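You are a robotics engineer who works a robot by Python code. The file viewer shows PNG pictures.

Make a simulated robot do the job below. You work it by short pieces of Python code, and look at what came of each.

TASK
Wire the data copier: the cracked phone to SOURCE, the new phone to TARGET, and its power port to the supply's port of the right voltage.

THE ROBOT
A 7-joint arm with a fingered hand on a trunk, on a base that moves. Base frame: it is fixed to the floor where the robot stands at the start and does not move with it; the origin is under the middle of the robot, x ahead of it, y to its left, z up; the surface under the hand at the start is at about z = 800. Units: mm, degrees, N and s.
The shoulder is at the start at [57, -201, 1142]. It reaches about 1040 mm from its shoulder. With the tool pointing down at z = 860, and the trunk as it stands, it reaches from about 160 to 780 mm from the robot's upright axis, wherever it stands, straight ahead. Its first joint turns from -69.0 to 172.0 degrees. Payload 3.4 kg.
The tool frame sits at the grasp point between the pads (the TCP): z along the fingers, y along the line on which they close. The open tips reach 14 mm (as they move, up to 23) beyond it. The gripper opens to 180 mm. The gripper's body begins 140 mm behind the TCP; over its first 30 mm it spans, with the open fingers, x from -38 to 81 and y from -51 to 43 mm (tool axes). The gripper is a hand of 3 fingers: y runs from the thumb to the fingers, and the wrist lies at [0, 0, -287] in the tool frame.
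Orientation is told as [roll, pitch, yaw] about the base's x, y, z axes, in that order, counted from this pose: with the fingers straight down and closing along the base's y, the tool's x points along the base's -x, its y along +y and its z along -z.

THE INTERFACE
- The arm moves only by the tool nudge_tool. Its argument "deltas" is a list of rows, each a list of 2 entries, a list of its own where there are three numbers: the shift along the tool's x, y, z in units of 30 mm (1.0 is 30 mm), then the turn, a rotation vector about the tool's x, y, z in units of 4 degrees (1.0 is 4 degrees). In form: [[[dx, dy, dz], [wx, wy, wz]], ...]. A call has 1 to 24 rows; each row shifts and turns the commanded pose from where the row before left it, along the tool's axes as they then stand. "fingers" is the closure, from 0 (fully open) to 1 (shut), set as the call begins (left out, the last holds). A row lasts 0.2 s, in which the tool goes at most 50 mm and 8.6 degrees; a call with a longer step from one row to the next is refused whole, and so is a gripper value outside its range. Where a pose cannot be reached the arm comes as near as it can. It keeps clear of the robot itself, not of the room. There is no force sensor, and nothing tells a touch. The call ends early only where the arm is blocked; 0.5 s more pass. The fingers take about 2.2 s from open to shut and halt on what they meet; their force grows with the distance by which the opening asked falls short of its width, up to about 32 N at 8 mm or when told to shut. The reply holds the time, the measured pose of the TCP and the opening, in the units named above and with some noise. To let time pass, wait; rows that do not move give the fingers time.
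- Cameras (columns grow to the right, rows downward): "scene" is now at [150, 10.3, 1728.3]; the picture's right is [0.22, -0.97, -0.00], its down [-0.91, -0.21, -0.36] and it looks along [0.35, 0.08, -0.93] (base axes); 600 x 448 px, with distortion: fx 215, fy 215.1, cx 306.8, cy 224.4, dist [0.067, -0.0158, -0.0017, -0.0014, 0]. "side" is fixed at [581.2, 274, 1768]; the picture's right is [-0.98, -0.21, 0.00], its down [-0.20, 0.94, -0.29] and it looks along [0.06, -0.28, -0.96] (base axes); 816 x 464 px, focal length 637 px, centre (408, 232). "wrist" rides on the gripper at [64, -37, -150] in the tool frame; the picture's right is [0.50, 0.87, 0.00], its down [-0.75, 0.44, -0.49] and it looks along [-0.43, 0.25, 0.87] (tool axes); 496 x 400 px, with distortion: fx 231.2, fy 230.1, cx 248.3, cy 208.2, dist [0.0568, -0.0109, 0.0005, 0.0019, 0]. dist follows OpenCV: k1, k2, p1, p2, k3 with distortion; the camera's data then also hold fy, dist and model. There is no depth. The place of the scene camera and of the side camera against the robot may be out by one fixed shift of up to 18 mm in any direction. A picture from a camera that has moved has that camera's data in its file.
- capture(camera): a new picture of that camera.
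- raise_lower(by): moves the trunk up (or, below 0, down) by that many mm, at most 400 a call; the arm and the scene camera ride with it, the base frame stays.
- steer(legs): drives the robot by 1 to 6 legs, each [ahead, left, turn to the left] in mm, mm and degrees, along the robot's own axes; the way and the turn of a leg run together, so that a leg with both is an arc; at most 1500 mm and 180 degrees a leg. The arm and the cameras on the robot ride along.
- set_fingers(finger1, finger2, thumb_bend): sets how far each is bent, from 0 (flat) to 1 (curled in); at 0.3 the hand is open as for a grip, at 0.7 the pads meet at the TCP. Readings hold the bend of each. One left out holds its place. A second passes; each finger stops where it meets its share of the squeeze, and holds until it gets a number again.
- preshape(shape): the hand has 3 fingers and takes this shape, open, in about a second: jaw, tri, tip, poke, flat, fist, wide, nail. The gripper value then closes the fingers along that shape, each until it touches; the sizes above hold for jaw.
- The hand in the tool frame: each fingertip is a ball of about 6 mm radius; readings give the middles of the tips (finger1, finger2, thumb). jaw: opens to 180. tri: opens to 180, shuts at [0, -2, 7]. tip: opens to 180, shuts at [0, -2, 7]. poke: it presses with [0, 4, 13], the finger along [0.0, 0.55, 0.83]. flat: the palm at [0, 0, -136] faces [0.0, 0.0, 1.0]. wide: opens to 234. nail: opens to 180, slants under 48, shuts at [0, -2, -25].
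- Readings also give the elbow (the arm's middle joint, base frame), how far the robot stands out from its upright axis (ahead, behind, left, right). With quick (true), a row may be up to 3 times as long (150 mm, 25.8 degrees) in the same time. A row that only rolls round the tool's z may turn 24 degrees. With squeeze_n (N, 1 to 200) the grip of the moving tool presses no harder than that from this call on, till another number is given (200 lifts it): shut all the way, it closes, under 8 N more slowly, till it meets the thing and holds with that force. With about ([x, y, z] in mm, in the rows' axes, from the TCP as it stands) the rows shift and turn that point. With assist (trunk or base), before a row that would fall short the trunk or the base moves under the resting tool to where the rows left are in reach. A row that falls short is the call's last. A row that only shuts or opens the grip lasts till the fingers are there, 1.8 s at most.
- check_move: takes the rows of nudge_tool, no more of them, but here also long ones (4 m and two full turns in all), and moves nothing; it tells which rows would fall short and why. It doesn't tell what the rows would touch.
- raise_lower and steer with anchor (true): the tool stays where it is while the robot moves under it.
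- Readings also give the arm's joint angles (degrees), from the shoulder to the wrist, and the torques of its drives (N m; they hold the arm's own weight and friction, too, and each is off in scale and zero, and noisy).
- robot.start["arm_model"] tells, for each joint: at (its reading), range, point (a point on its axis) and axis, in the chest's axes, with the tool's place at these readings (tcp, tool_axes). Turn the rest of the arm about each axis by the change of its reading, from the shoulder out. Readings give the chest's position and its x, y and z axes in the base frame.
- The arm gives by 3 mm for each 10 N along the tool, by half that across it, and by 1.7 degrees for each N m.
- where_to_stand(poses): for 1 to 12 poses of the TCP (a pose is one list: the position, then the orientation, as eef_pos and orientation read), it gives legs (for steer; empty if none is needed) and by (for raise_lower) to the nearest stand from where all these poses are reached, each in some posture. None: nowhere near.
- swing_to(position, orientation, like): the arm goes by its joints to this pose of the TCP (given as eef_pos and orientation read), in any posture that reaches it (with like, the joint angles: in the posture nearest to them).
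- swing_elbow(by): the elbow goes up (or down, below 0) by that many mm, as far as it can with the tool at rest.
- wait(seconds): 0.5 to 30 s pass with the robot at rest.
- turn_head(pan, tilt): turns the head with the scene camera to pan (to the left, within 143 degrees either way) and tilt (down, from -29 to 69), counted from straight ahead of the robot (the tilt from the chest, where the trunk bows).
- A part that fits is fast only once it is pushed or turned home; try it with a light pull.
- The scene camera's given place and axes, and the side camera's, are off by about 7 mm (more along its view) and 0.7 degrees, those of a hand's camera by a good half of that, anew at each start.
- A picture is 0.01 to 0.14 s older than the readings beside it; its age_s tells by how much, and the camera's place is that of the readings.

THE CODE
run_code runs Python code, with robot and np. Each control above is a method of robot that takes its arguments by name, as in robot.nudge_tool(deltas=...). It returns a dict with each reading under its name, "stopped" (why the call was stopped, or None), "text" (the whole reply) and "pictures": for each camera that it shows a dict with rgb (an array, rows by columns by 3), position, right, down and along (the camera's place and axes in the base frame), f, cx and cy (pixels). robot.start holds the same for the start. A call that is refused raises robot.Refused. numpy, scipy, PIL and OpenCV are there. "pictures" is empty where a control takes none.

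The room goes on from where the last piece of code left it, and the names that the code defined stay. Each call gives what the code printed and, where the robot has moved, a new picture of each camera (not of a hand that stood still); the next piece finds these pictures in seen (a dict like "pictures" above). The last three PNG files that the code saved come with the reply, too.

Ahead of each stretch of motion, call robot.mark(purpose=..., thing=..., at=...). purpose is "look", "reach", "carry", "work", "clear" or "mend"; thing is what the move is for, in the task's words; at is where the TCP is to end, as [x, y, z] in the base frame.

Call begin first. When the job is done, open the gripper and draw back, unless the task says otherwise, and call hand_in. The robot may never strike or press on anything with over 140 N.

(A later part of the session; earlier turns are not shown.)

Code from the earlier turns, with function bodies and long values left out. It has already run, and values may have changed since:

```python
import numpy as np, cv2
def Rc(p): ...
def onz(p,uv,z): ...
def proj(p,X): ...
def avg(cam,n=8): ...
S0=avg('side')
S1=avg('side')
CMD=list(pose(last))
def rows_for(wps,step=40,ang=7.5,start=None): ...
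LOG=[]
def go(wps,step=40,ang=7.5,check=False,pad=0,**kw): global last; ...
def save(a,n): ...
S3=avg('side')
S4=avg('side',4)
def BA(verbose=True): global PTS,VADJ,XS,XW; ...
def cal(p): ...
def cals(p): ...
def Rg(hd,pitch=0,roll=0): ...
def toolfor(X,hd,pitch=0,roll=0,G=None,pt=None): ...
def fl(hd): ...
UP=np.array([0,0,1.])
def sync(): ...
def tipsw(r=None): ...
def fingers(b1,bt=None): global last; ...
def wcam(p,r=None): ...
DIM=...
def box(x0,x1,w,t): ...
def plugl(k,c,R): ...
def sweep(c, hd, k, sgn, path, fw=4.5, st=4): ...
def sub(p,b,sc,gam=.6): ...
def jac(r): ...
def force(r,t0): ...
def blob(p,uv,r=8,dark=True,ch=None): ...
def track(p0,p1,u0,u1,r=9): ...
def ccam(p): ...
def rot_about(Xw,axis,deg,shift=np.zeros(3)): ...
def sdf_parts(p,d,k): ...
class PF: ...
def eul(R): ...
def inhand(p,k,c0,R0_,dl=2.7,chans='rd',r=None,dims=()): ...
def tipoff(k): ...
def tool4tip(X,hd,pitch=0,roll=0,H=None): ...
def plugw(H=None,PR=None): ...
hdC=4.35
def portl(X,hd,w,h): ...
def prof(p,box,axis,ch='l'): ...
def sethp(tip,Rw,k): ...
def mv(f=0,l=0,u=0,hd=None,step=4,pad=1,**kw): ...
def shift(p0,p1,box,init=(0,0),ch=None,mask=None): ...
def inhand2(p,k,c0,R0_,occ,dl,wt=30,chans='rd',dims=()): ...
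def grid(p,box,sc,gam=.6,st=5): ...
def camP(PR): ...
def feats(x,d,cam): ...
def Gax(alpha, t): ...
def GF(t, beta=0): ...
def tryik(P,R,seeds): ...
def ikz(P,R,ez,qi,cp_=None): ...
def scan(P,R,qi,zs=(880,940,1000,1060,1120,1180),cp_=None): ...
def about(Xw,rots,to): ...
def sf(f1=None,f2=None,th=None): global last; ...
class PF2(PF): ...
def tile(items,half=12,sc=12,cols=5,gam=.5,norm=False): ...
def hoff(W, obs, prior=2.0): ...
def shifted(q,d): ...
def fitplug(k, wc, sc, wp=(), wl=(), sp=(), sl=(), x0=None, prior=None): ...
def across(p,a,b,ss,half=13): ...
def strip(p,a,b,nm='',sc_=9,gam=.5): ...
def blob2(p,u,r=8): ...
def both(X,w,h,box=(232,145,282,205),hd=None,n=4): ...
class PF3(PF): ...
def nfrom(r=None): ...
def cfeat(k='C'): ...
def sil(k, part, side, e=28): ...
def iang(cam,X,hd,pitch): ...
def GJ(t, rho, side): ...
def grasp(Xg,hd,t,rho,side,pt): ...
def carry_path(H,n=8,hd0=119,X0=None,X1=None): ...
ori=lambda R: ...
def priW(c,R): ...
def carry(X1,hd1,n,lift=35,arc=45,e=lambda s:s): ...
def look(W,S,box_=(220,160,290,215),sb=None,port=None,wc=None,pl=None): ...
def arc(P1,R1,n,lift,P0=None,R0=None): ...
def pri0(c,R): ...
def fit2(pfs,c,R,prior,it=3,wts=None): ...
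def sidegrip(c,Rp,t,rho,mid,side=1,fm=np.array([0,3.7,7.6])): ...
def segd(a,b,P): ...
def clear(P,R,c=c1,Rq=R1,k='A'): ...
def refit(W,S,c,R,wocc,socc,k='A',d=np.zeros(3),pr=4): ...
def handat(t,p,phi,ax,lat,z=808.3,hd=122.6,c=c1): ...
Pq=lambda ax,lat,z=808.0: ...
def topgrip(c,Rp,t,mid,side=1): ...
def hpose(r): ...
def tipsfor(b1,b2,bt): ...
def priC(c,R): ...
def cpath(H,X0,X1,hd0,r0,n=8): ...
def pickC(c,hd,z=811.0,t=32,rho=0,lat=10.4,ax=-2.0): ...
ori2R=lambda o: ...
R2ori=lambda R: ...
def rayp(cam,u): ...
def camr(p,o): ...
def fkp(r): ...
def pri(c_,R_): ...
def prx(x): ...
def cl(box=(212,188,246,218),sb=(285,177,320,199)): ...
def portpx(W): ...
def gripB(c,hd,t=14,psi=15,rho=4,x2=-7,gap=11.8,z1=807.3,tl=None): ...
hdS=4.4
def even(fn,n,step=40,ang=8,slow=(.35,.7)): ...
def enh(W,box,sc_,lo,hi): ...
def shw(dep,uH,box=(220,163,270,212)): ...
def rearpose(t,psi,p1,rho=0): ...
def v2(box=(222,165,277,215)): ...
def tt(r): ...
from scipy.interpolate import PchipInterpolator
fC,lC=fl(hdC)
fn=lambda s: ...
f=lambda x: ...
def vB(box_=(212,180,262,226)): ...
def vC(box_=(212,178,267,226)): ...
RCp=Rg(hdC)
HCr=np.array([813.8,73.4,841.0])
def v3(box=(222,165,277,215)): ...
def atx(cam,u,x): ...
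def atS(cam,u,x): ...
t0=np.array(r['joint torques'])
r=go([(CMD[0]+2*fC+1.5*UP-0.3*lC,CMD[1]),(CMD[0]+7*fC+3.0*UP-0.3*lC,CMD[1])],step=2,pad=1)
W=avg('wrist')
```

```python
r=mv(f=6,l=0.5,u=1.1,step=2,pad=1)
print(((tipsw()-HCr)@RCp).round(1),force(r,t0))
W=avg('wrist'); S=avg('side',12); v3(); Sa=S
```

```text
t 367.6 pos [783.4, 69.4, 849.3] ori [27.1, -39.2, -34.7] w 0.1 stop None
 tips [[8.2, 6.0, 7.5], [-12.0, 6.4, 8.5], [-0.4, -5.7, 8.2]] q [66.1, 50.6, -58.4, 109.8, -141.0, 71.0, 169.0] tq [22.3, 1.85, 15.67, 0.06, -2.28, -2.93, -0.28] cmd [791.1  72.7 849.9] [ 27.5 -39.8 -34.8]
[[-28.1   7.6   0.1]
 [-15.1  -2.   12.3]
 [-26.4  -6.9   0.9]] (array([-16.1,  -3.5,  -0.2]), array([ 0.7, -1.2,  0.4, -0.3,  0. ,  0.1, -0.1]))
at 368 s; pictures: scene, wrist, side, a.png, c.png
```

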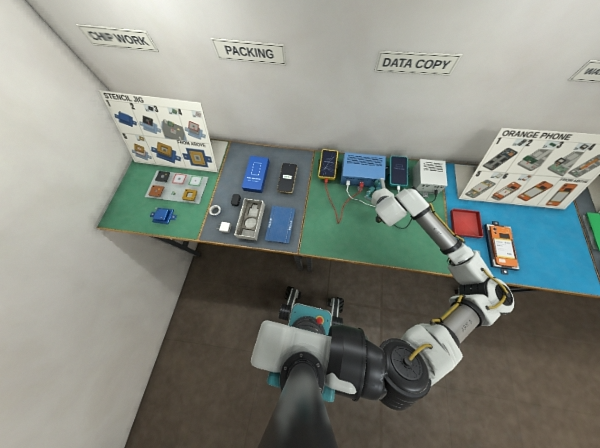

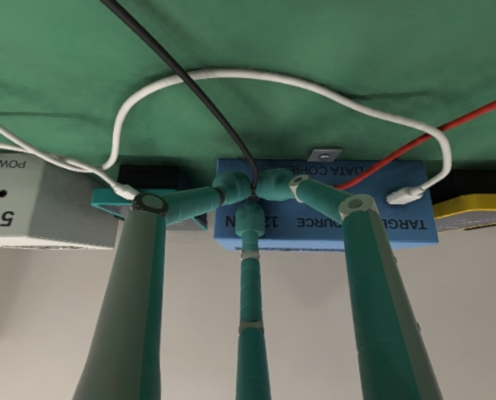

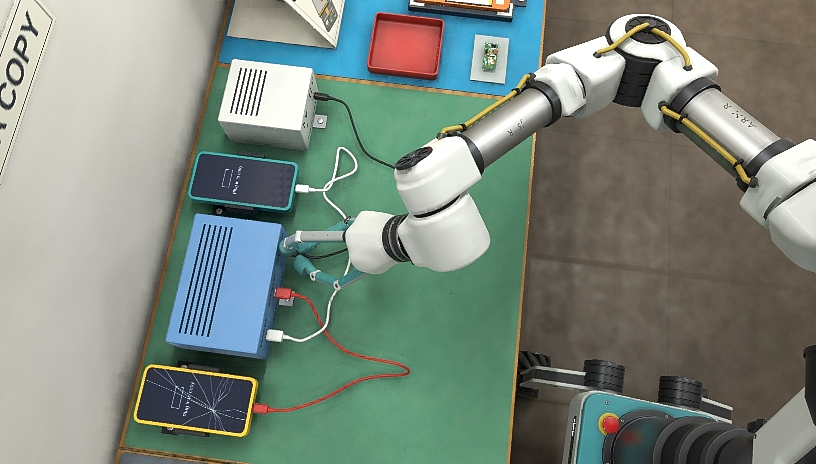

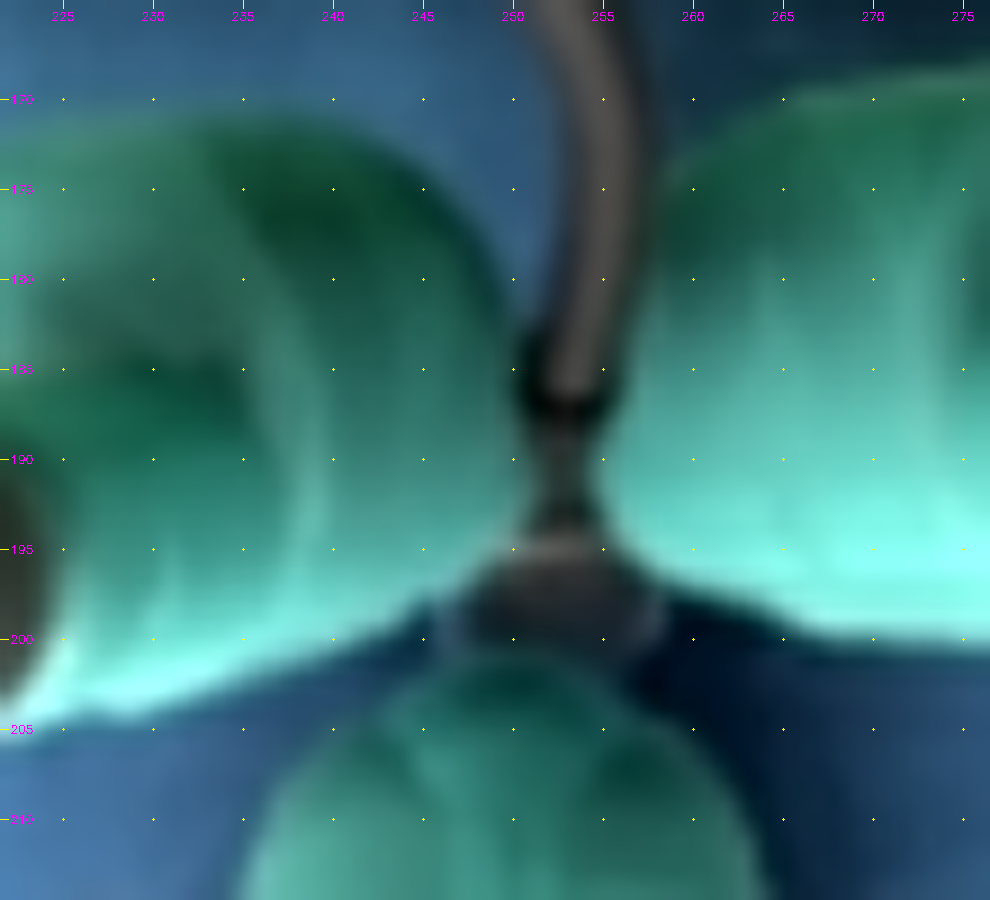

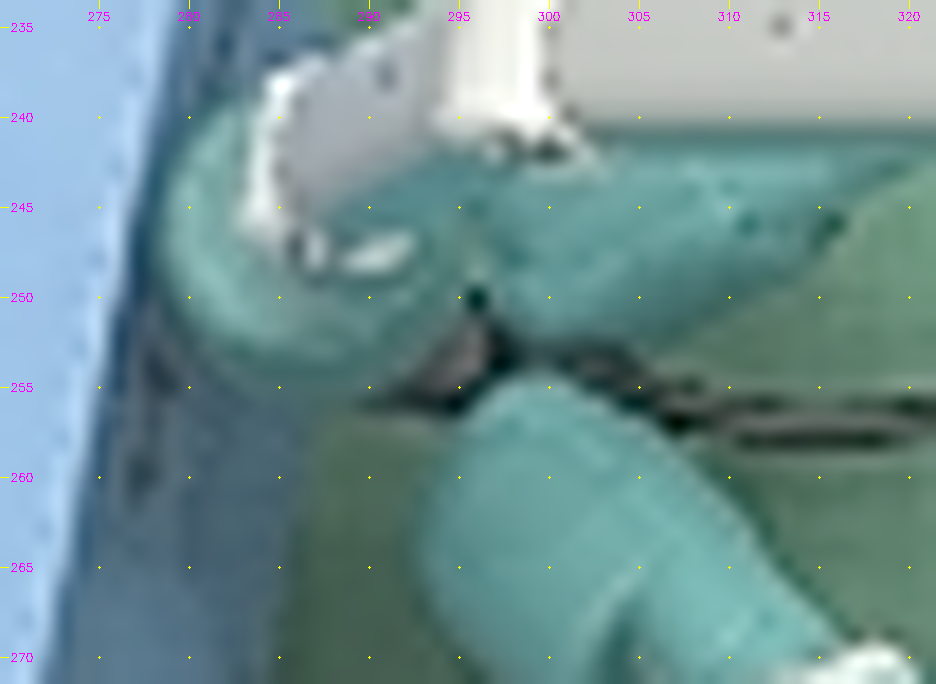

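```python
sc=cals(S); hC=onz(sc,(282.55,251.8),841)
for gap in (0,1,2,5.7):
    print(gap,[proj(sc,hC-fC*(gap+a)+lC*b+UP*c).round(1).tolist() for a,b,c in((0,0,4.75),(22,0,4.75),(22,0,0),(22,-4.75,0),(22,4.75,-4.75),(32,0,0))])
g=S['f32'][...,1]; print(np.arange(290,310)); print(g[248:259,290:310].round().astype(int))
```

```text
0 [[282.0, 251.0], [296.5, 252.9], [297.0, 253.7], [297.6, 250.6], [297.0, 257.5], [303.6, 254.5]]
1 [[282.6, 251.1], [297.1, 252.9], [297.7, 253.7], [298.2, 250.7], [297.6, 257.6], [304.3, 254.6]]
2 [[283.3, 251.2], [297.8, 253.0], [298.3, 253.8], [298.9, 250.8], [298.3, 257.7], [304.9, 254.7]]
5.7 [[285.7, 251.5], [300.3, 253.3], [300.8, 254.1], [301.3, 251.1], [300.7, 258.0], [307.3, 255.0]]
[290 291 292 293 294 295 296 297 298 299 300 301 302 303 304 305 306 307 308 309]
[[183 165 106  88  96  98 115 101  82 102 119 120 114 132 130 110 113 105 103  99]
 [ 84  82  82 102  89  91 114 104 111 128 123 124 132 127 112 100  97  89  90  85]
 [ 90  97 112  82  86  92  24  97  97 123 126 121 118 108 100  93  87  81  80  74]
 [102  93  80  82  82  77  44  64  83  96 116 109 104  93  86  81  78  73  71  67]
 [100  76  80  78  76  63  66  23  49  76  86  79  70  74  75  68  69  64  73  84]
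 [ 80  77  77  77  50  57  64  18  22  46  48  43  40  36  38  71  69  78  82  80]
 [ 78  75  79  53  50  68  62  13  30  64  67  36  47  42  30  41  82  88  86  86]
 [ 76  58  38  34  44  40  23  73 124 128 134 120  55  30  34  43  36  48  38  78]
 [ 47  40  33  23  19  10  73 139 150 142 139 135 132 111  41  19  32  54  61  55]
 [ 76  75  84  79  62  76 121 128 121 146 144 140 128 126 118 107  47   5  18  31]
 [ 72  75  80  85  86  91 106 117 124 131 129 136 146 130 123 116 123  70  89  68]]
at 368 s; pictures: none, as the robot has not moved
```

```python
r=mv(f=3.5,l=0.9,u=0.2,step=1.8,pad=1)
print(((tipsw()-HCr)@RCp).round(1),force(r,t0))
W=avg('wrist'); S=avg('side',12); v3(); Sb=S
g=S['f32'][...,1]; print(np.arange(290,310)); print(g[248:259,290:310].round().astype(int))
```

```text
t 368.5 pos [783.2, 70.2, 848.2] ori [26.9, -39.2, -34.5] w 0.1 stop None
 tips [[7.0, 4.5, 7.6], [-12.0, 6.4, 8.5], [0.3, -6.8, 8.1]] q [66.2, 50.3, -58.4, 109.4, -140.8, 71.3, 168.7] tq [24.62, 0.36, 16.89, -1.48, -3.11, -3.97, -0.31] cmd [794.5  73.8 850.1] [ 27.5 -39.8 -34.8]
[[-28.    6.5  -0.9]
 [-15.2  -1.1  11.2]
 [-27.4  -6.7  -1. ]] (array([-23. ,  -5.2,   0.8]), array([ 1.7, -1.7,  0.6, -0.7,  0.1,  0.1, -0.1]))
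[290 291 292 293 294 295 296 297 298 299 300 301 302 303 304 305 306 307 308 309]
[[167 143  85  98  92 137 123  86  89 119 126 122 122 129 120 119 116 110 112 100]
 [140 129  85  98  89 119 146 108 102 101 113 114 127 135 128 106 103  94  91  97]
 [ 82  85 109  84  86  78  25 105 120 132 131 131 126 116 103 102  91  89  87  80]
 [ 97 101  86  78  78  82  51  62 103 112 124 117 114  96  93  88  83  79  75  74]
 [ 88  91  78  77  76  67  72  21  81  90  96  94  85  84  84  78  75  72  68  76]
 [ 83  80  76  76  65  54  71  15  21  48  57  62  53  54  58  60  54  79 109  75]
 [ 80  79  80  62  52  72  67  14  31  66  64  39  44  45  26  90  98 116 102  72]
 [ 78  82  60  39  47  30  27  87 121 124 130 112  54  36  38  46  29  35  28  65]
 [ 66  29  25  19  19  12  91 136 139 144 144 135 127 104  43  23  40  60  68  59]
 [ 75  73  87  68  62  74 132 132 122 144 142 141 127 121 120 105  16   6  20  33]
 [ 72  75  79  88  90  97 116 121 128 133 129 139 142 124 121 119 110  34  77  67]]
at 369 s; pictures: scene, wrist, side, a.png, c.png
```

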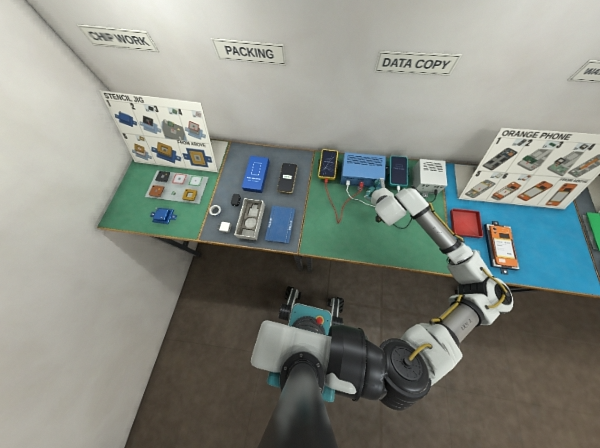

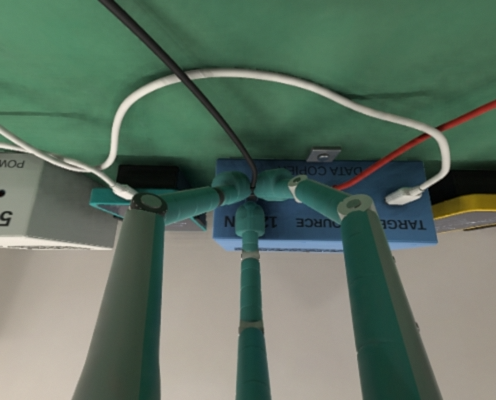

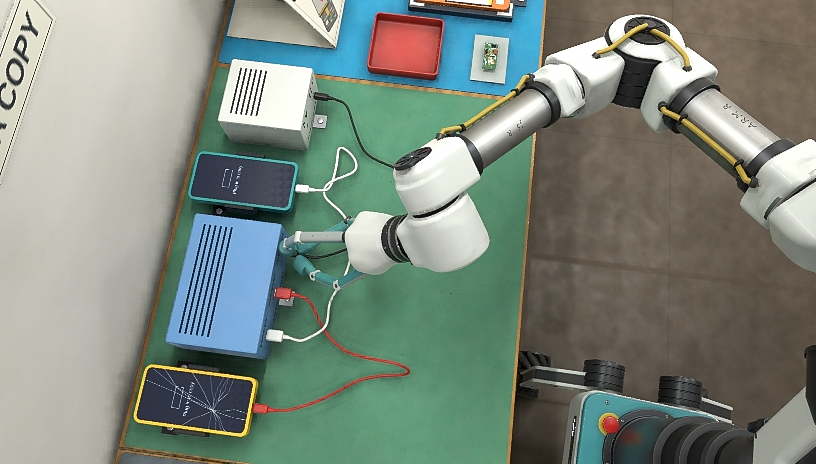

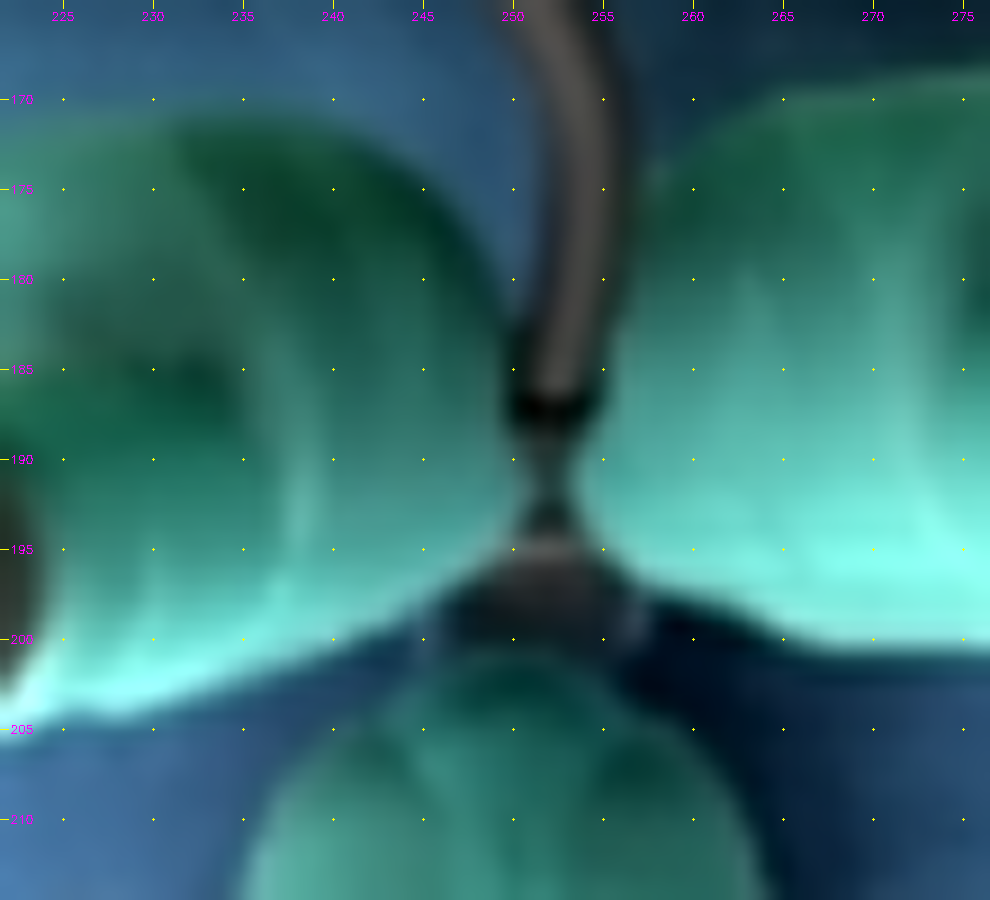

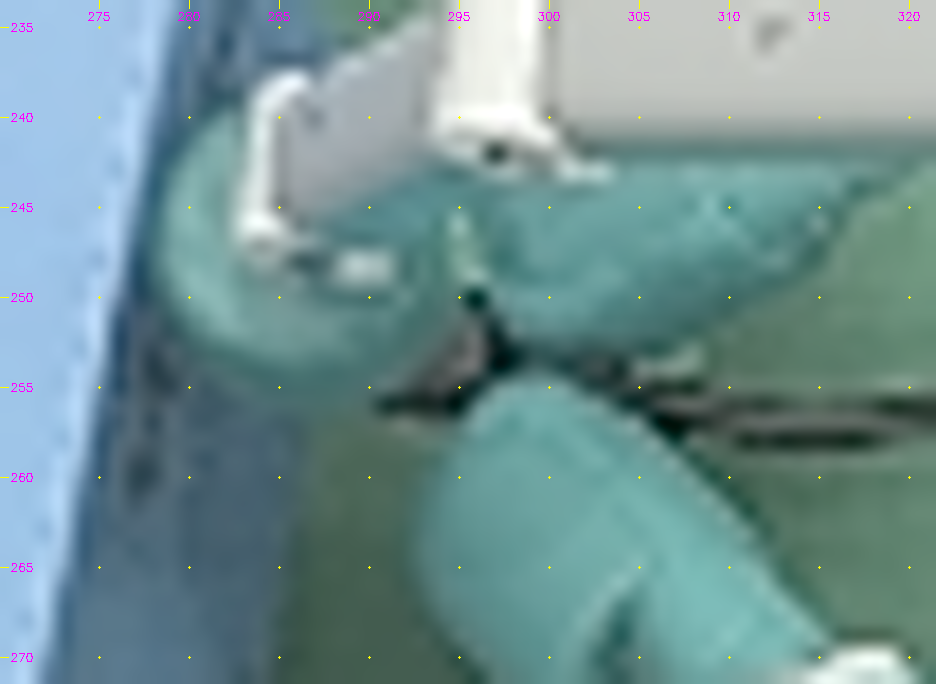

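```python
R_=CMD[1]; Pu=np.array([785.3,71.6,848.0]); Pout=Pu-48*fC+45*UP
robot.mark(purpose="clear",thing="power plug in the copier's 12 V IN port",at=list(map(float,Pout)))
r=go([(Pu,R_)],step=5); print(force(r,t0))
r=sf(.655,.67,.62)
r=go([(Pu-5*fC+3*UP,R_),(Pu-14*fC+12*UP,R_),(Pu-30*fC+28*UP,R_),(Pu-42*fC+40*UP,R_),(Pout,R_)],step=25)
W=avg('wrist'); S=avg('side',16)
save(np.vstack([grid(S,(272,238,322,268),18,.7),grid(S,(303,81,353,111),18,.7)]),'c.png')
save(cv2.resize(W['rgb'],None,fx=2,fy=2,interpolation=cv2.INTER_CUBIC),'a.png')
```

```text
t 369.5 pos [782.1, 69.9, 848.4] ori [27.3, -39.5, -34.8] w 0.1 stop None
 tips [[6.5, 5.5, 8.1], [-12.0, 6.4, 8.5], [-0.1, -6.3, 8.5]] q [65.6, 50.9, -58.2, 110.5, -141.4, 70.9, 169.3] tq [19.18, 3.46, 13.27, 1.61, -0.9, -1.67, -0.18] cmd [785.3  71.6 848. ] [ 27.5 -39.8 -34.8]
(array([-7.7, -2.1,  0.3]), array([ 0.3, -0.3,  0. , -0.1,  0. ,  0. ,  0. ]))
bend [0.65, 0.67, 0.62] tips [[15.0, 9.0, 6.3], [-12.0, 6.4, 8.5], [-0.2, -23.2, 6.7]] pos [785.8, 71.9, 848.5] [27.6, -39.7, -34.9] None
t 372.3 pos [737.3, 68.2, 894.1] ori [27.6, -39.7, -34.9] w 21.6 stop None
 tips [[15.0, 9.0, 6.3], [-12.0, 6.4, 8.5], [-0.2, -23.2, 6.7]] q [67.0, 55.0, -54.9, 120.0, -137.8, 77.3, 171.6] tq [16.42, 4.15, 11.34, 1.58, 0.32, -0.23, -0.28] cmd [737.4  68.  893. ] [ 27.5 -39.8 -34.8]
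at 372 s; pictures: scene, wrist, side, c.png, a.png
```

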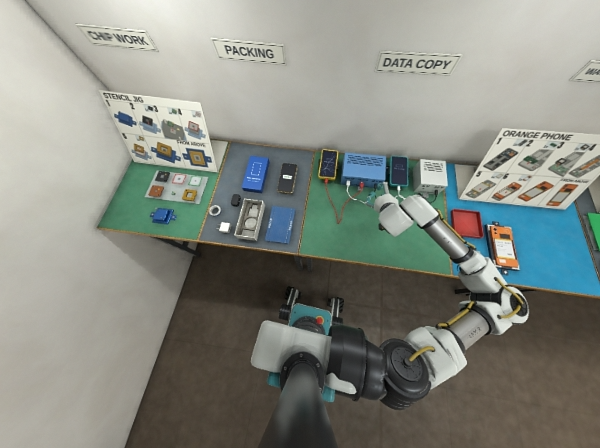

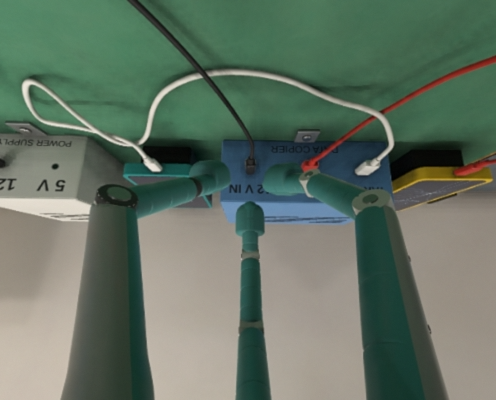

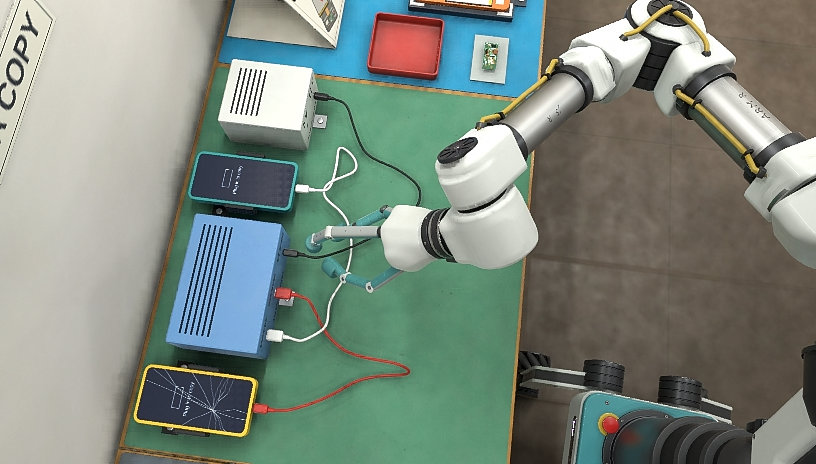

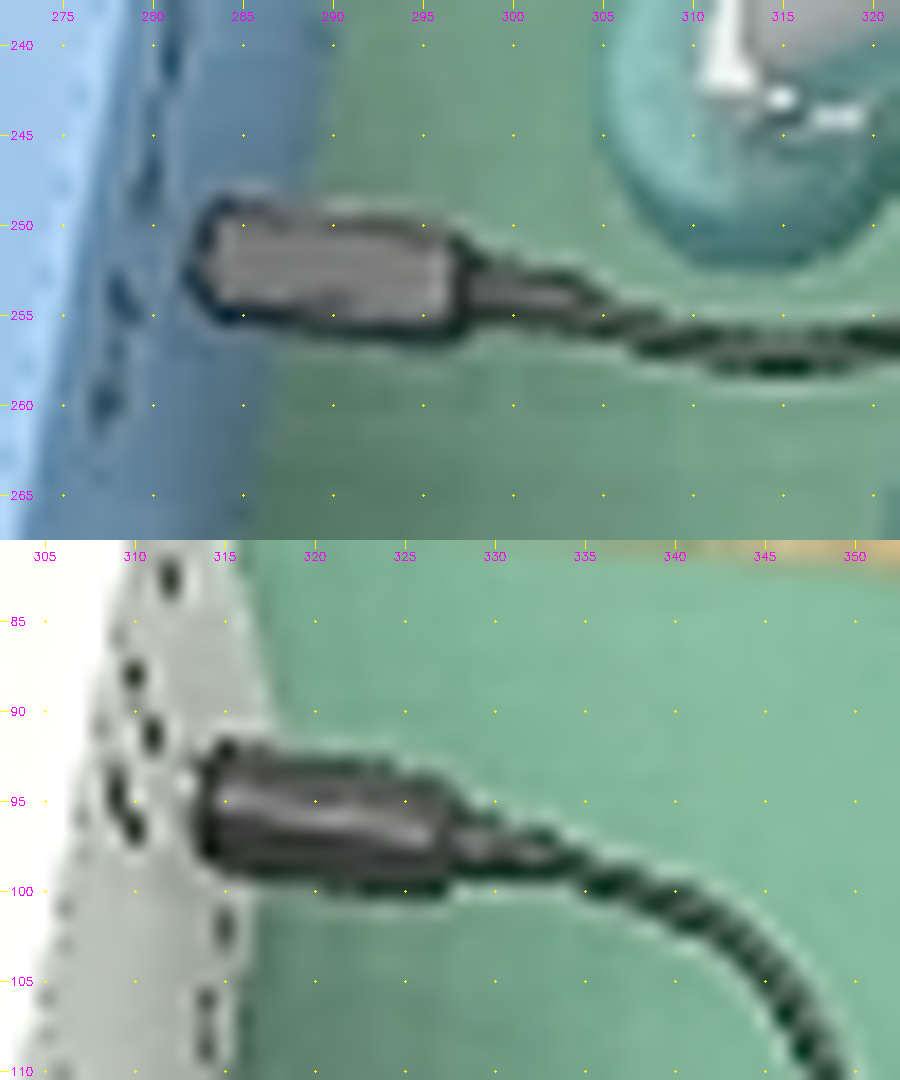

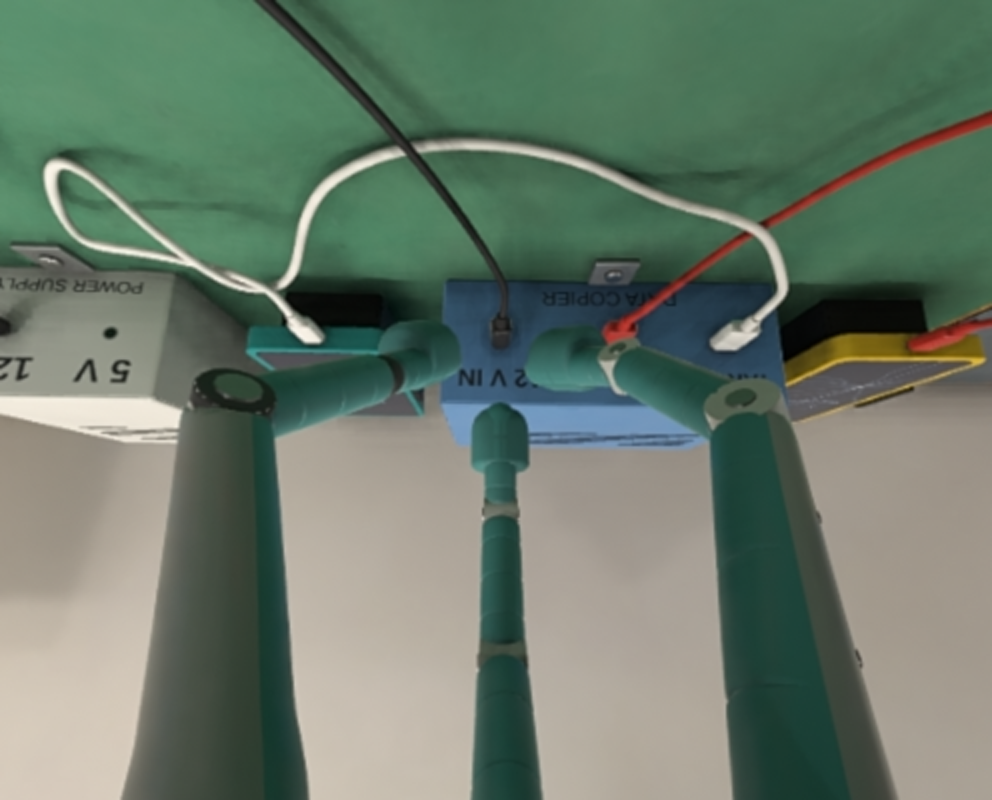

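```python
Sf=avg('side',32); sc=cals(Sf)
def slot(p,x0,x1,y0,y1,ch=2):
    g=p['f32'][y0:y1,x0:x1,ch]; out=[]
    for i,row in enumerate(g):
        bg=np.linspace(row[0],row[-1],len(row)); d=bg-row
        out.append((y0+i,x0+(d*np.arange(len(row))).sum()/max(d.sum(),1e-3),d.sum()))
    o=np.array(out); w=np.clip(o[:,2],0,None); w[w<.3*w.max()]=0
    return np.array([(o[:,1]*w).sum(),(o[:,0]*w).sum()])/w.sum()
S00=dict(S0); S00['f32']=np.mean([q['f32'] for q in (S0,S1,S3,S4) if 'f32' in q],0)
uM=slot(S00,273,278,287,299); uL=slot(S00,264,270,328,340); uPp=slot(S00,281,285,248,256); uS=slot(S00,312,315,92,98,1)
print(uM,uL,uPp,uS)
out={}
for nm,u,k,ch,hd in (('red A',uM,'A','rd',hdC),('white A',uL,'A','rg',hdC),('copier B',uPp,'B','rb',hdC),('supply B',uS,'B','rg',hdS)):
    h=onz(sc,u,841); F,L_=fl(hd); c0=h-(DIM[k]['L']/2+1)*F
    ps=PF3(Sf,sc,k,c0,Rg(hd),chans=ch)
    c,R=fit2([ps],c0,Rg(hd),lambda c,R:np.array([(c[2]-840.6)/.1,eul(R)[1]/2,eul(R)[2]/6,(eul(R)[0]-hd)/3]))
    print(nm,'gap',round((h-c)@F-DIM[k]['L']/2,2),'hole',h); out[nm]=(h,c,R)
bs=[(268,283,298,303),(260,326,290,346),(275,243,305,263),(306,86,336,106)]
save(np.vstack([np.hstack([grid(S00,b,16,.9),grid(Sf,b,16,.9)]) for b in bs]),'a.png')
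```

```text
[274.7  292.01] [266.35 334.94] [282.51 251.83] [313.    94.58]
[796.32 134.19 840.62] [ 5.46 -2.04 11.2 ]
red A gap 1.4 hole [808.42 135.28 841.  ]
[792.2  196.61 840.64] [ 4.26 -9.63 -5.84]
white A gap 0.77 hole [803.61 198.52 841.  ]
[801.65  72.78 840.63] [  4.56  -1.35 -11.65]
copier B gap 0.5 hole [813.1  73.8 841. ]
[ 820.29 -191.49  840.51] [ 5.02  1.05 16.38]
supply B gap 2.09 hole [ 833.34 -190.56  841.  ]
at 372 s; pictures: a.png
```

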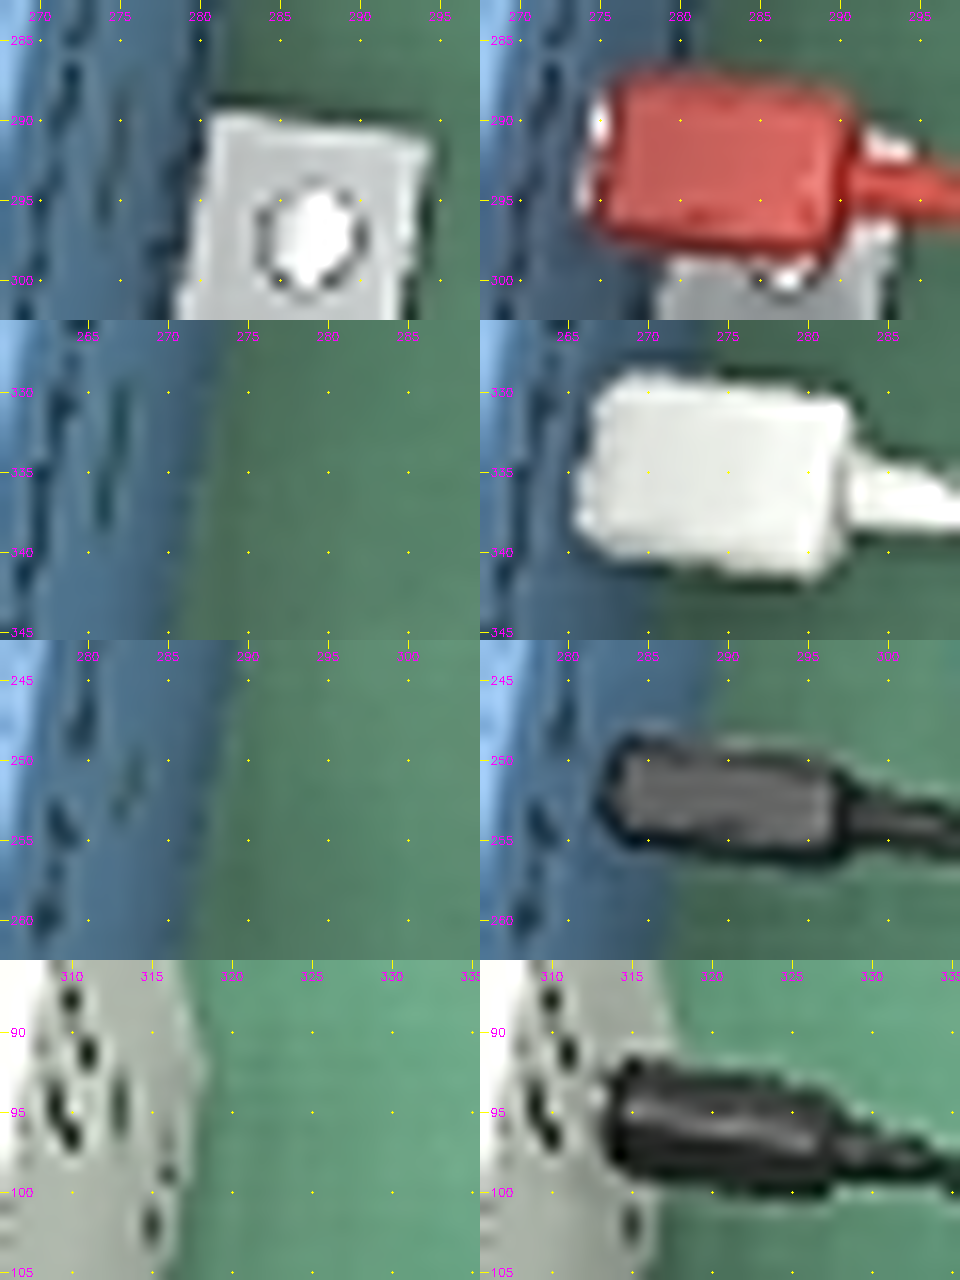

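```python
for nm,hh in (('SOURCE',PTS['M']),('TARGET',PTS['L']),('yellow',PTS['Y'])):
    print(nm); tref=None
    for r in LOG:
        P=np.array(r['eef_pos'])
        if abs(P[1]-hh[1])<22 and P[0]>hh[0]-55 and P[2]<870:
            if tref is None: tref=np.array(r['joint torques'])
            T=(tipsw(r)-hh)@RCp
            print(r['clock'],r['orientation'],T.round(0).astype(int).tolist(),force(r,tref)[0])
```

```text
SOURCE
85.8 [18.4, -24.7, -21.0] [[-47, 13, 4], [65, 19, 95], [-47, -14, 3]] [0. 0. 0.]
87.1 [17.5, -21.2, -22.9] [[-30, 14, 3], [88, 14, 87], [-31, -13, 2]] [ 1.2  0.6 -1.6]
88.0 [17.4, -21.1, -22.8] [[-24, 12, 2], [94, 13, 85], [-25, -14, 0]] [ 0.   0.1 -0.5]
89.1 [17.4, -21.1, -22.9] [[-19, 13, 3], [100, 12, 86], [-19, -14, 2]] [-0.9  0.1 -0.6]
90.6 [17.4, -21.1, -22.9] [[-19, 12, 3], [101, 12, 86], [-18, -14, 1]] [-1.3 -0.2 -0.2]
92.1 [17.6, -21.2, -22.7] [[-18, 16, 2], [101, 14, 86], [-13, -6, 2]] [ 1.   0.6 -1.6]
111.1 [-84.8, 2.7, 146.8] [[-41, -6, -3], [-50, 1, -3], [-45, -2, 12]] [14.3 14.5 -9.8]
112.5 [-84.9, 2.5, 146.7] [[-21, -8, -7], [-30, 0, -7], [-25, -3, 8]] [14.1 12.9 -9.8]
113.6 [-84.9, 2.6, 146.9] [[-17, -7, -8], [-26, 0, -8], [-20, -2, 7]] [ 9.  11.3 -8.8]
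115.3 [-84.8, 2.4, 146.8] [[-9, -8, -11], [-17, -3, -13], [-15, -4, 3]] [ 7.1 10.6 -9.7]
116.6 [-84.7, 2.5, 146.5] [[-10, -9, -10], [-21, -1, -8], [-15, -4, 6]] [ 18.2  12.9 -13.1]
117.6 [-84.8, 2.6, 146.7] [[-9, -7, -10], [-21, 1, -10], [-15, -2, 7]] [13.  11.2 -9.9]
118.5 [-84.8, 2.6, 146.7] [[-9, -7, -11], [-21, 1, -10], [-15, -1, 10]] [ 13.3  12.  -11.5]
120.0 [-84.8, 2.6, 146.7] [[-16, -5, -11], [-28, 4, -11], [-23, 1, 12]] [ 15.   13.3 -11.1]
120.9 [-84.8, 2.6, 146.7] [[-16, -6, -14], [-25, -4, -16], [-25, -2, -1]] [14.6 13.1 -9.1]
123.2 [-75.5, -5.8, 137.9] [[-15, -5, -12], [-25, -1, -12], [-20, -1, 3]] [ 3.9  9.3 -4.1]
125.0 [-77.7, -11.8, 134.6] [[-16, -3, -12], [-24, 1, -12], [-20, -1, 3]] [12.6 13.4 -6.2]
129.6 [-77.6, -12.0, 134.6] [[-13, -4, -11], [-22, 0, -11], [-17, -2, 5]] [ 3.6 10.9 -3.6]
137.2 [-74.2, -11.1, 132.9] [[-10, -2, -10], [-19, 3, -10], [-14, 3, 6]] [-1.9  4.9  0. ]
138.1 [-74.1, -11.2, 133.1] [[-9, -3, -10], [-18, 2, -9], [-12, 1, 6]] [-8.4  4.3  1.9]
138.8 [-74.0, -11.2, 133.2] [[-9, -3, -10], [-17, 1, -8], [-12, -1, 5]] [-13.    3.3   3.5]
139.8 [-74.3, -11.1, 132.9] [[-11, -2, -10], [-19, 2, -9], [-13, 1, 5]] [ 5.3  8.  -2.1]
140.6 [-74.4, -10.9, 132.9] [[-10, -3, -11], [-19, 0, -11], [-13, 1, 5]] [2.8 6.6 3.3]
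143.0 [-74.0, -11.1, 132.7] [[-8, -4, -14], [-18, 5, -13], [-8, 2, 11]] [ 6.4  5.5 -6.4]
TARGET
214.4 [9.8, -41.1, -1.0] [[-51, 10, -4], [-39, 13, 7], [-43, -11, -2]] [0. 0. 0.]
216.0 [28.8, -39.6, -25.9] [[-35, 15, 1], [-25, 3, 13], [-32, -11, 1]] [ 3.6  0.9 -3.3]
217.0 [36.4, -35.8, -32.6] [[-30, 12, 1], [-19, -1, 11], [-27, -13, -3]] [ 5.3  2.3 -4.7]
218.1 [36.5, -35.8, -32.6] [[-26, 12, 1], [-14, -1, 13], [-23, -12, 0]] [ 1.9  1.3 -3.6]
219.0 [36.3, -35.8, -32.6] [[-25, 12, 1], [-13, -1, 12], [-22, -12, 0]] [-1.5  0.1 -4. ]
220.1 [36.6, -30.9, -38.7] [[-24, 13, 3], [-12, -1, 14], [-22, -11, 0]] [-1.7 -0.6 -3.5]
221.6 [37.2, -30.2, -40.0] [[-15, 14, 4], [-6, 0, 12], [-15, -12, 0]] [ 0.9  1.2 -3.4]
222.7 [37.2, -30.2, -40.0] [[-18, 17, 0], [-7, 1, 12], [-20, -21, -8]] [ 1.3  0.9 -6. ]
224.0 [37.3, -30.3, -40.1] [[-40, 19, 5], [-23, 1, 17], [-43, -21, -5]] [ 5.9  2.  -5.4]
224.6 [37.3, -30.1, -40.0] [[-39, 18, 3], [-23, 0, 14], [-42, -22, -8]] [ 4.9  1.3 -4.4]
226.2 [37.3, -30.3, -40.2] [[-36, 8, 5], [-21, -4, 19], [-36, -10, 1]] [ 5.3  1.2 -5. ]
228.2 [36.9, -29.9, -39.8] [[-32, 9, 3], [-17, -2, 18], [-31, -6, 0]] [-7.5 -1.9 -3.7]
229.2 [36.7, -29.8, -39.6] [[-30, 8, 3], [-14, -3, 19], [-29, -7, 1]] [-10.2  -2.7  -4.4]
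230.4 [36.8, -29.7, -39.7] [[-27, 8, 3], [-10, -1, 18], [-26, -8, -1]] [-13.3   0.5  -4.7]
231.5 [37.3, -30.2, -39.9] [[-31, 9, 3], [-15, -2, 19], [-30, -8, 1]] [ 5.   1.6 -6.1]
232.6 [37.3, -30.1, -40.1] [[-33, 15, 4], [-17, -1, 17], [-35, -19, -8]] [ 5.7  1.5 -5.1]
yellow
158.2 [-74.9, 9.5, 157.2] [[-37, -8, -3], [-47, -3, -5], [-44, -5, 11]] [0. 0. 0.]
159.6 [-72.9, 4.9, 159.5] [[-20, -3, -11], [-30, 2, -12], [-26, 0, 4]] [ 0.8 -0.2 -0. ]
160.7 [-72.9, 4.9, 159.6] [[-13, -4, -11], [-24, 2, -12], [-19, 0, 4]] [-2.9 -0.1  0.4]
161.8 [-72.9, 4.7, 159.7] [[-8, -2, -13], [-19, 1, -13], [-15, 1, 0]] [-6.6 -1.5  0.3]
163.3 [-70.5, -2.9, 160.6] [[-12, -4, -9], [-22, 0, -8], [-15, -1, 4]] [-7.  -0.7  0.7]
164.4 [-70.4, -2.8, 154.1] [[-10, -5, -9], [-18, 0, -7], [-13, -1, 4]] [-10.1   1.3   1.8]
165.5 [-71.0, -1.6, 154.3] [[-7, -5, -9], [-16, 1, -8], [-10, -1, 3]] [-13.5  -1.2   2.4]
167.0 [-71.0, -1.6, 154.2] [[-6, -4, -9], [-15, 2, -7], [-9, -2, 5]] [-16.1  -1.2   2.9]
167.9 [-71.1, -1.5, 153.8] [[-6, -5, -11], [-15, 1, -9], [-10, -2, 4]] [-0.1  4.3 -0.6]
169.4 [-70.9, -1.4, 153.4] [[-6, -9, -10], [-17, -4, -11], [-7, 0, 17]] [-4.  -3.7  0.3]
at 372 s; pictures: none, as the robot has not moved
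```

```python
RrA=np.array([786.3,133.7,840.0]); R_=CMD[1]
Po=RrA+RCp@np.array([-13,-0.5,7.5]); P0=CMD[0].copy()
pp=PchipInterpolator([0,.45,.78,1],np.array([P0,Po+RCp@np.array([-20,-12,30]),Po+RCp@np.array([-5,0,12]),Po]))
wp=even(lambda s:(pp(s),R_),8,step=20)
ck=robot.check_move(deltas=rows_for(wp+[(Po+22*fC,R_)],40,8.5)[0])['text']; print(ck)
if 'every row' in ck:
    robot.mark(purpose="reach",thing="back of the red plug in SOURCE",at=list(map(float,Po+3*fC)))
    r=go(wp,pad=1,squeeze_n=20); t0=np.array(r['joint torques'])
    W=avg('wrist'); S=avg('side',12)
    print(((tipsw()-RrA)@RCp).round(1))
    save(enh(W,(222,165,277,215),18,10,170),'a.png'); save(grid(S,(265,274,317,312),18,.8),'c.png')
```

```text
rows needed 4.805434862580614 per row 0.7877762069804288
every row is in reach
fingertips at the last pose, as now bent (base frame): [[793.0, 149.0, 838.0], [810.0, 134.0, 853.0], [793.0, 113.0, 836.0]]
t 374.3 pos [772.3, 130.7, 848.6] ori [27.6, -39.6, -34.9] w 21.6 stop None
 tips [[15.0, 9.0, 6.3], [-12.0, 6.4, 8.5], [-0.2, -23.2, 6.7]] q [60.7, 41.5, -52.3, 112.7, -148.5, 80.1, 169.7] tq [17.6, 3.12, 10.59, 2.73, 0.12, -0.37, -0.25] cmd [773.4 132.2 847.5] [ 27.5 -39.8 -34.8]
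[[-15.5  13.2  -2.1]
 [  1.3  -2.2  12.7]
 [-16.9 -22.3  -4.1]]
at 374 s; pictures: scene, wrist, side, a.png, c.png
```

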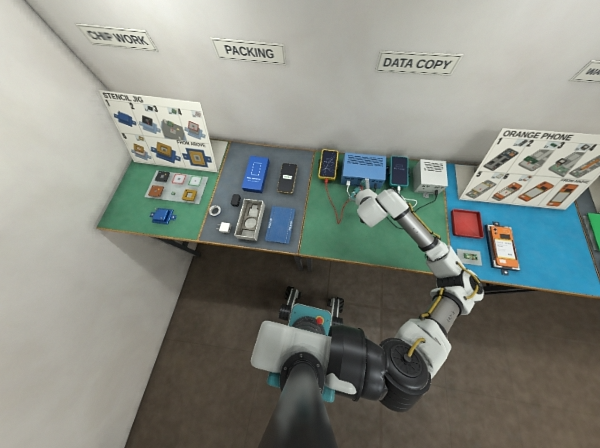

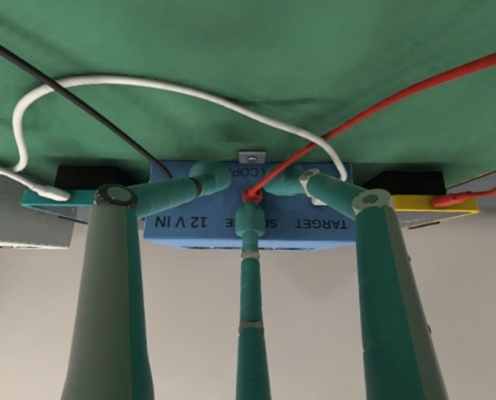

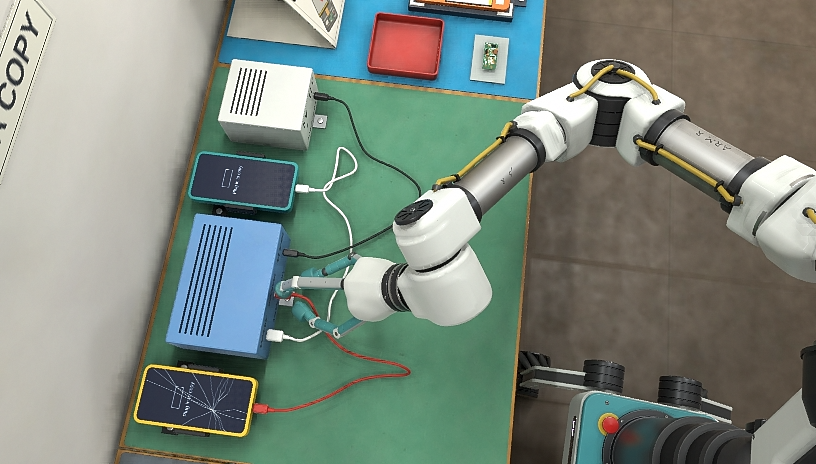

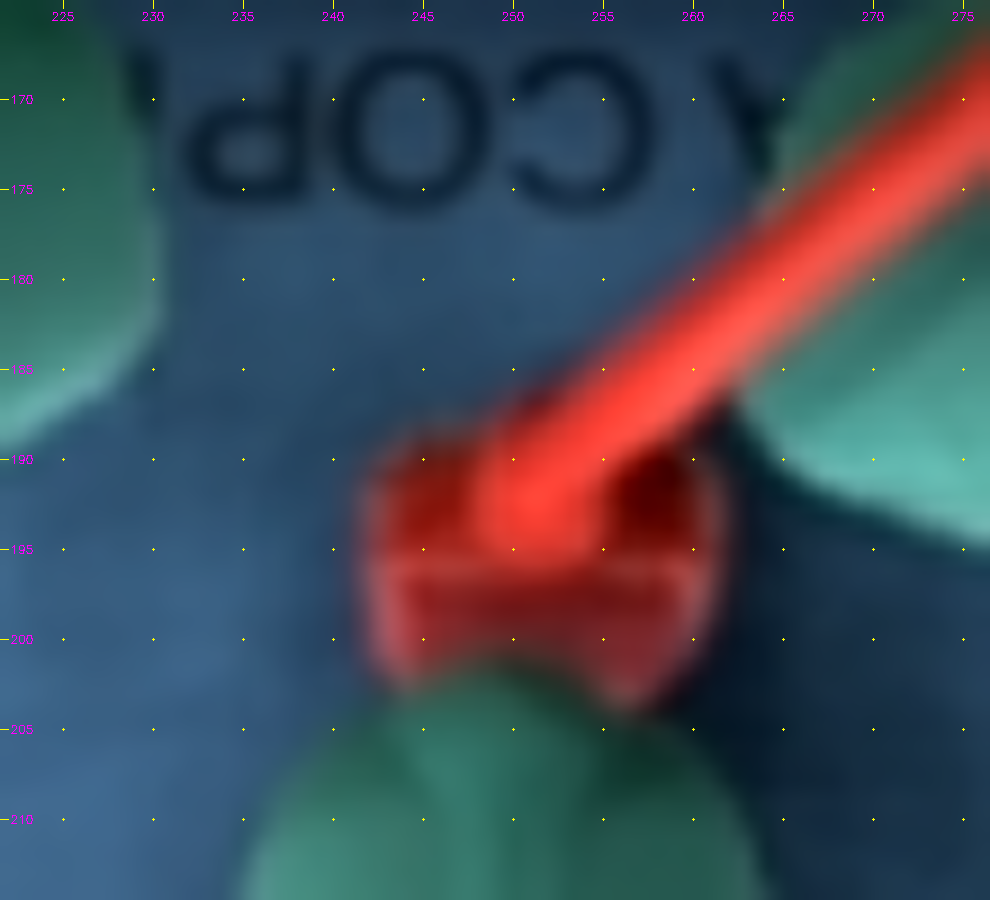

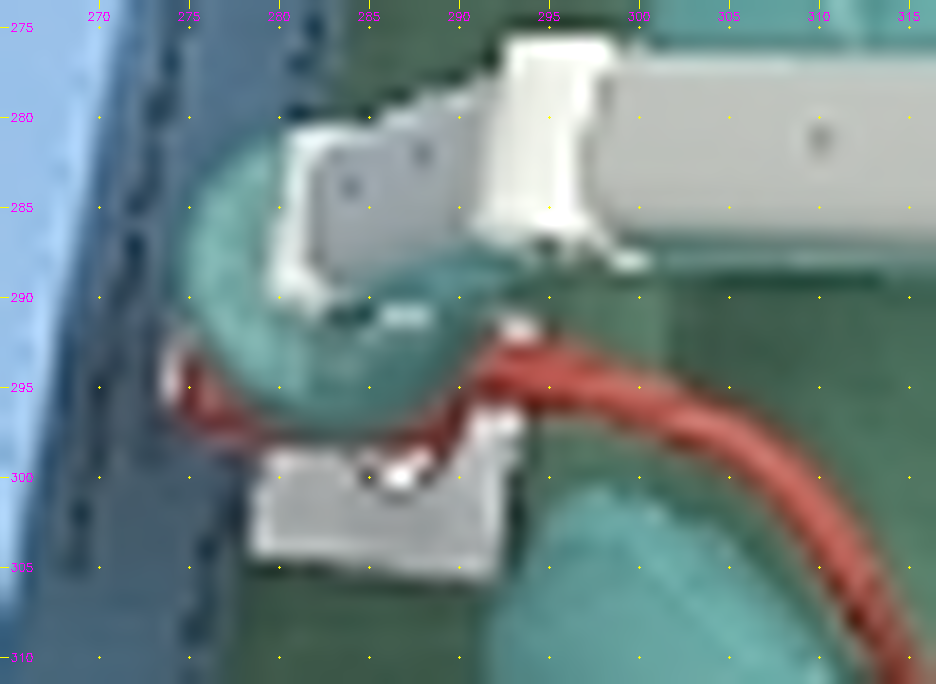

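```python
Sr0=S
r=mv(f=4.3,l=0.2,u=0,step=5,pad=0); t0=np.array(r['joint torques'])
r=sf(.705,.675,.70); print(((tipsw()-RrA)@RCp).round(1),force(r,t0))
robot.mark(purpose="work",thing="push the red plug home in SOURCE",at=list(map(float,CMD[0]+16*fC)))
r=mv(f=11,l=1.0,u=1.6,step=2.3,pad=1)
print(((tipsw()-RrA)@RCp).round(1),force(r,t0))
def v4(sb=(265,274,317,312)):
    save(enh(W,(222,165,277,215),18,10,170),'a.png'); save(grid(S,sb,18,.8),'c.png')
W=avg('wrist'); S=avg('side',12); v4(); Sr1=S
```

```text
t 374.8 pos [777.3, 133.8, 847.9] ori [27.5, -39.8, -34.9] w 21.6 stop None
 tips [[15.0, 9.0, 6.3], [-12.0, 6.4, 8.5], [-0.2, -23.2, 6.7]] q [60.8, 41.0, -52.3, 111.8, -148.6, 79.8, 169.4] tq [18.64, 2.95, 10.93, 2.9, 0.12, -0.39, -0.3] cmd [777.6 132.7 847.5] [ 27.5 -39.8 -34.8]
bend [0.69, 0.67, 0.7] tips [[5.3, 6.3, 6.8], [-11.6, 6.6, 7.6], [0.3, -5.9, 7.1]] pos [775.1, 132.4, 847.2] [27.4, -39.5, -34.8] None
[[-7.4  7.6  1.4]
 [ 3.4 -0.3 11.7]
 [-8.2 -5.5  0.1]] (array([-3.3, -0.6, -1.1]), array([-0.5,  0.5,  0.1,  0.1,  0. , -0. ,  0. ]))
t 377.6 pos [778.2, 134.4, 847.4] ori [27.1, -39.2, -34.4] w 0.0 stop None
 tips [[7.2, 0.5, 7.0], [-11.6, 5.8, 7.2], [0.6, -10.0, 8.7]] q [61.2, 40.3, -52.2, 110.5, -147.9, 79.9, 168.5] tq [25.45, 3.3, 16.56, -0.95, -3.71, -2.98, -0.35] cmd [788.5 134.6 849.1] [ 27.5 -39.8 -34.8]
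[[-7.1  5.3 -1.8]
 [ 6.1  0.8 11.8]
 [-5.4 -7.1 -2.5]] (array([-19.1,  -1.1,  -1.8]), array([ 0.2, -0.3,  0.5, -0.3,  0.1,  0. , -0.1]))
at 378 s; pictures: scene, wrist, side, a.png, c.png
```

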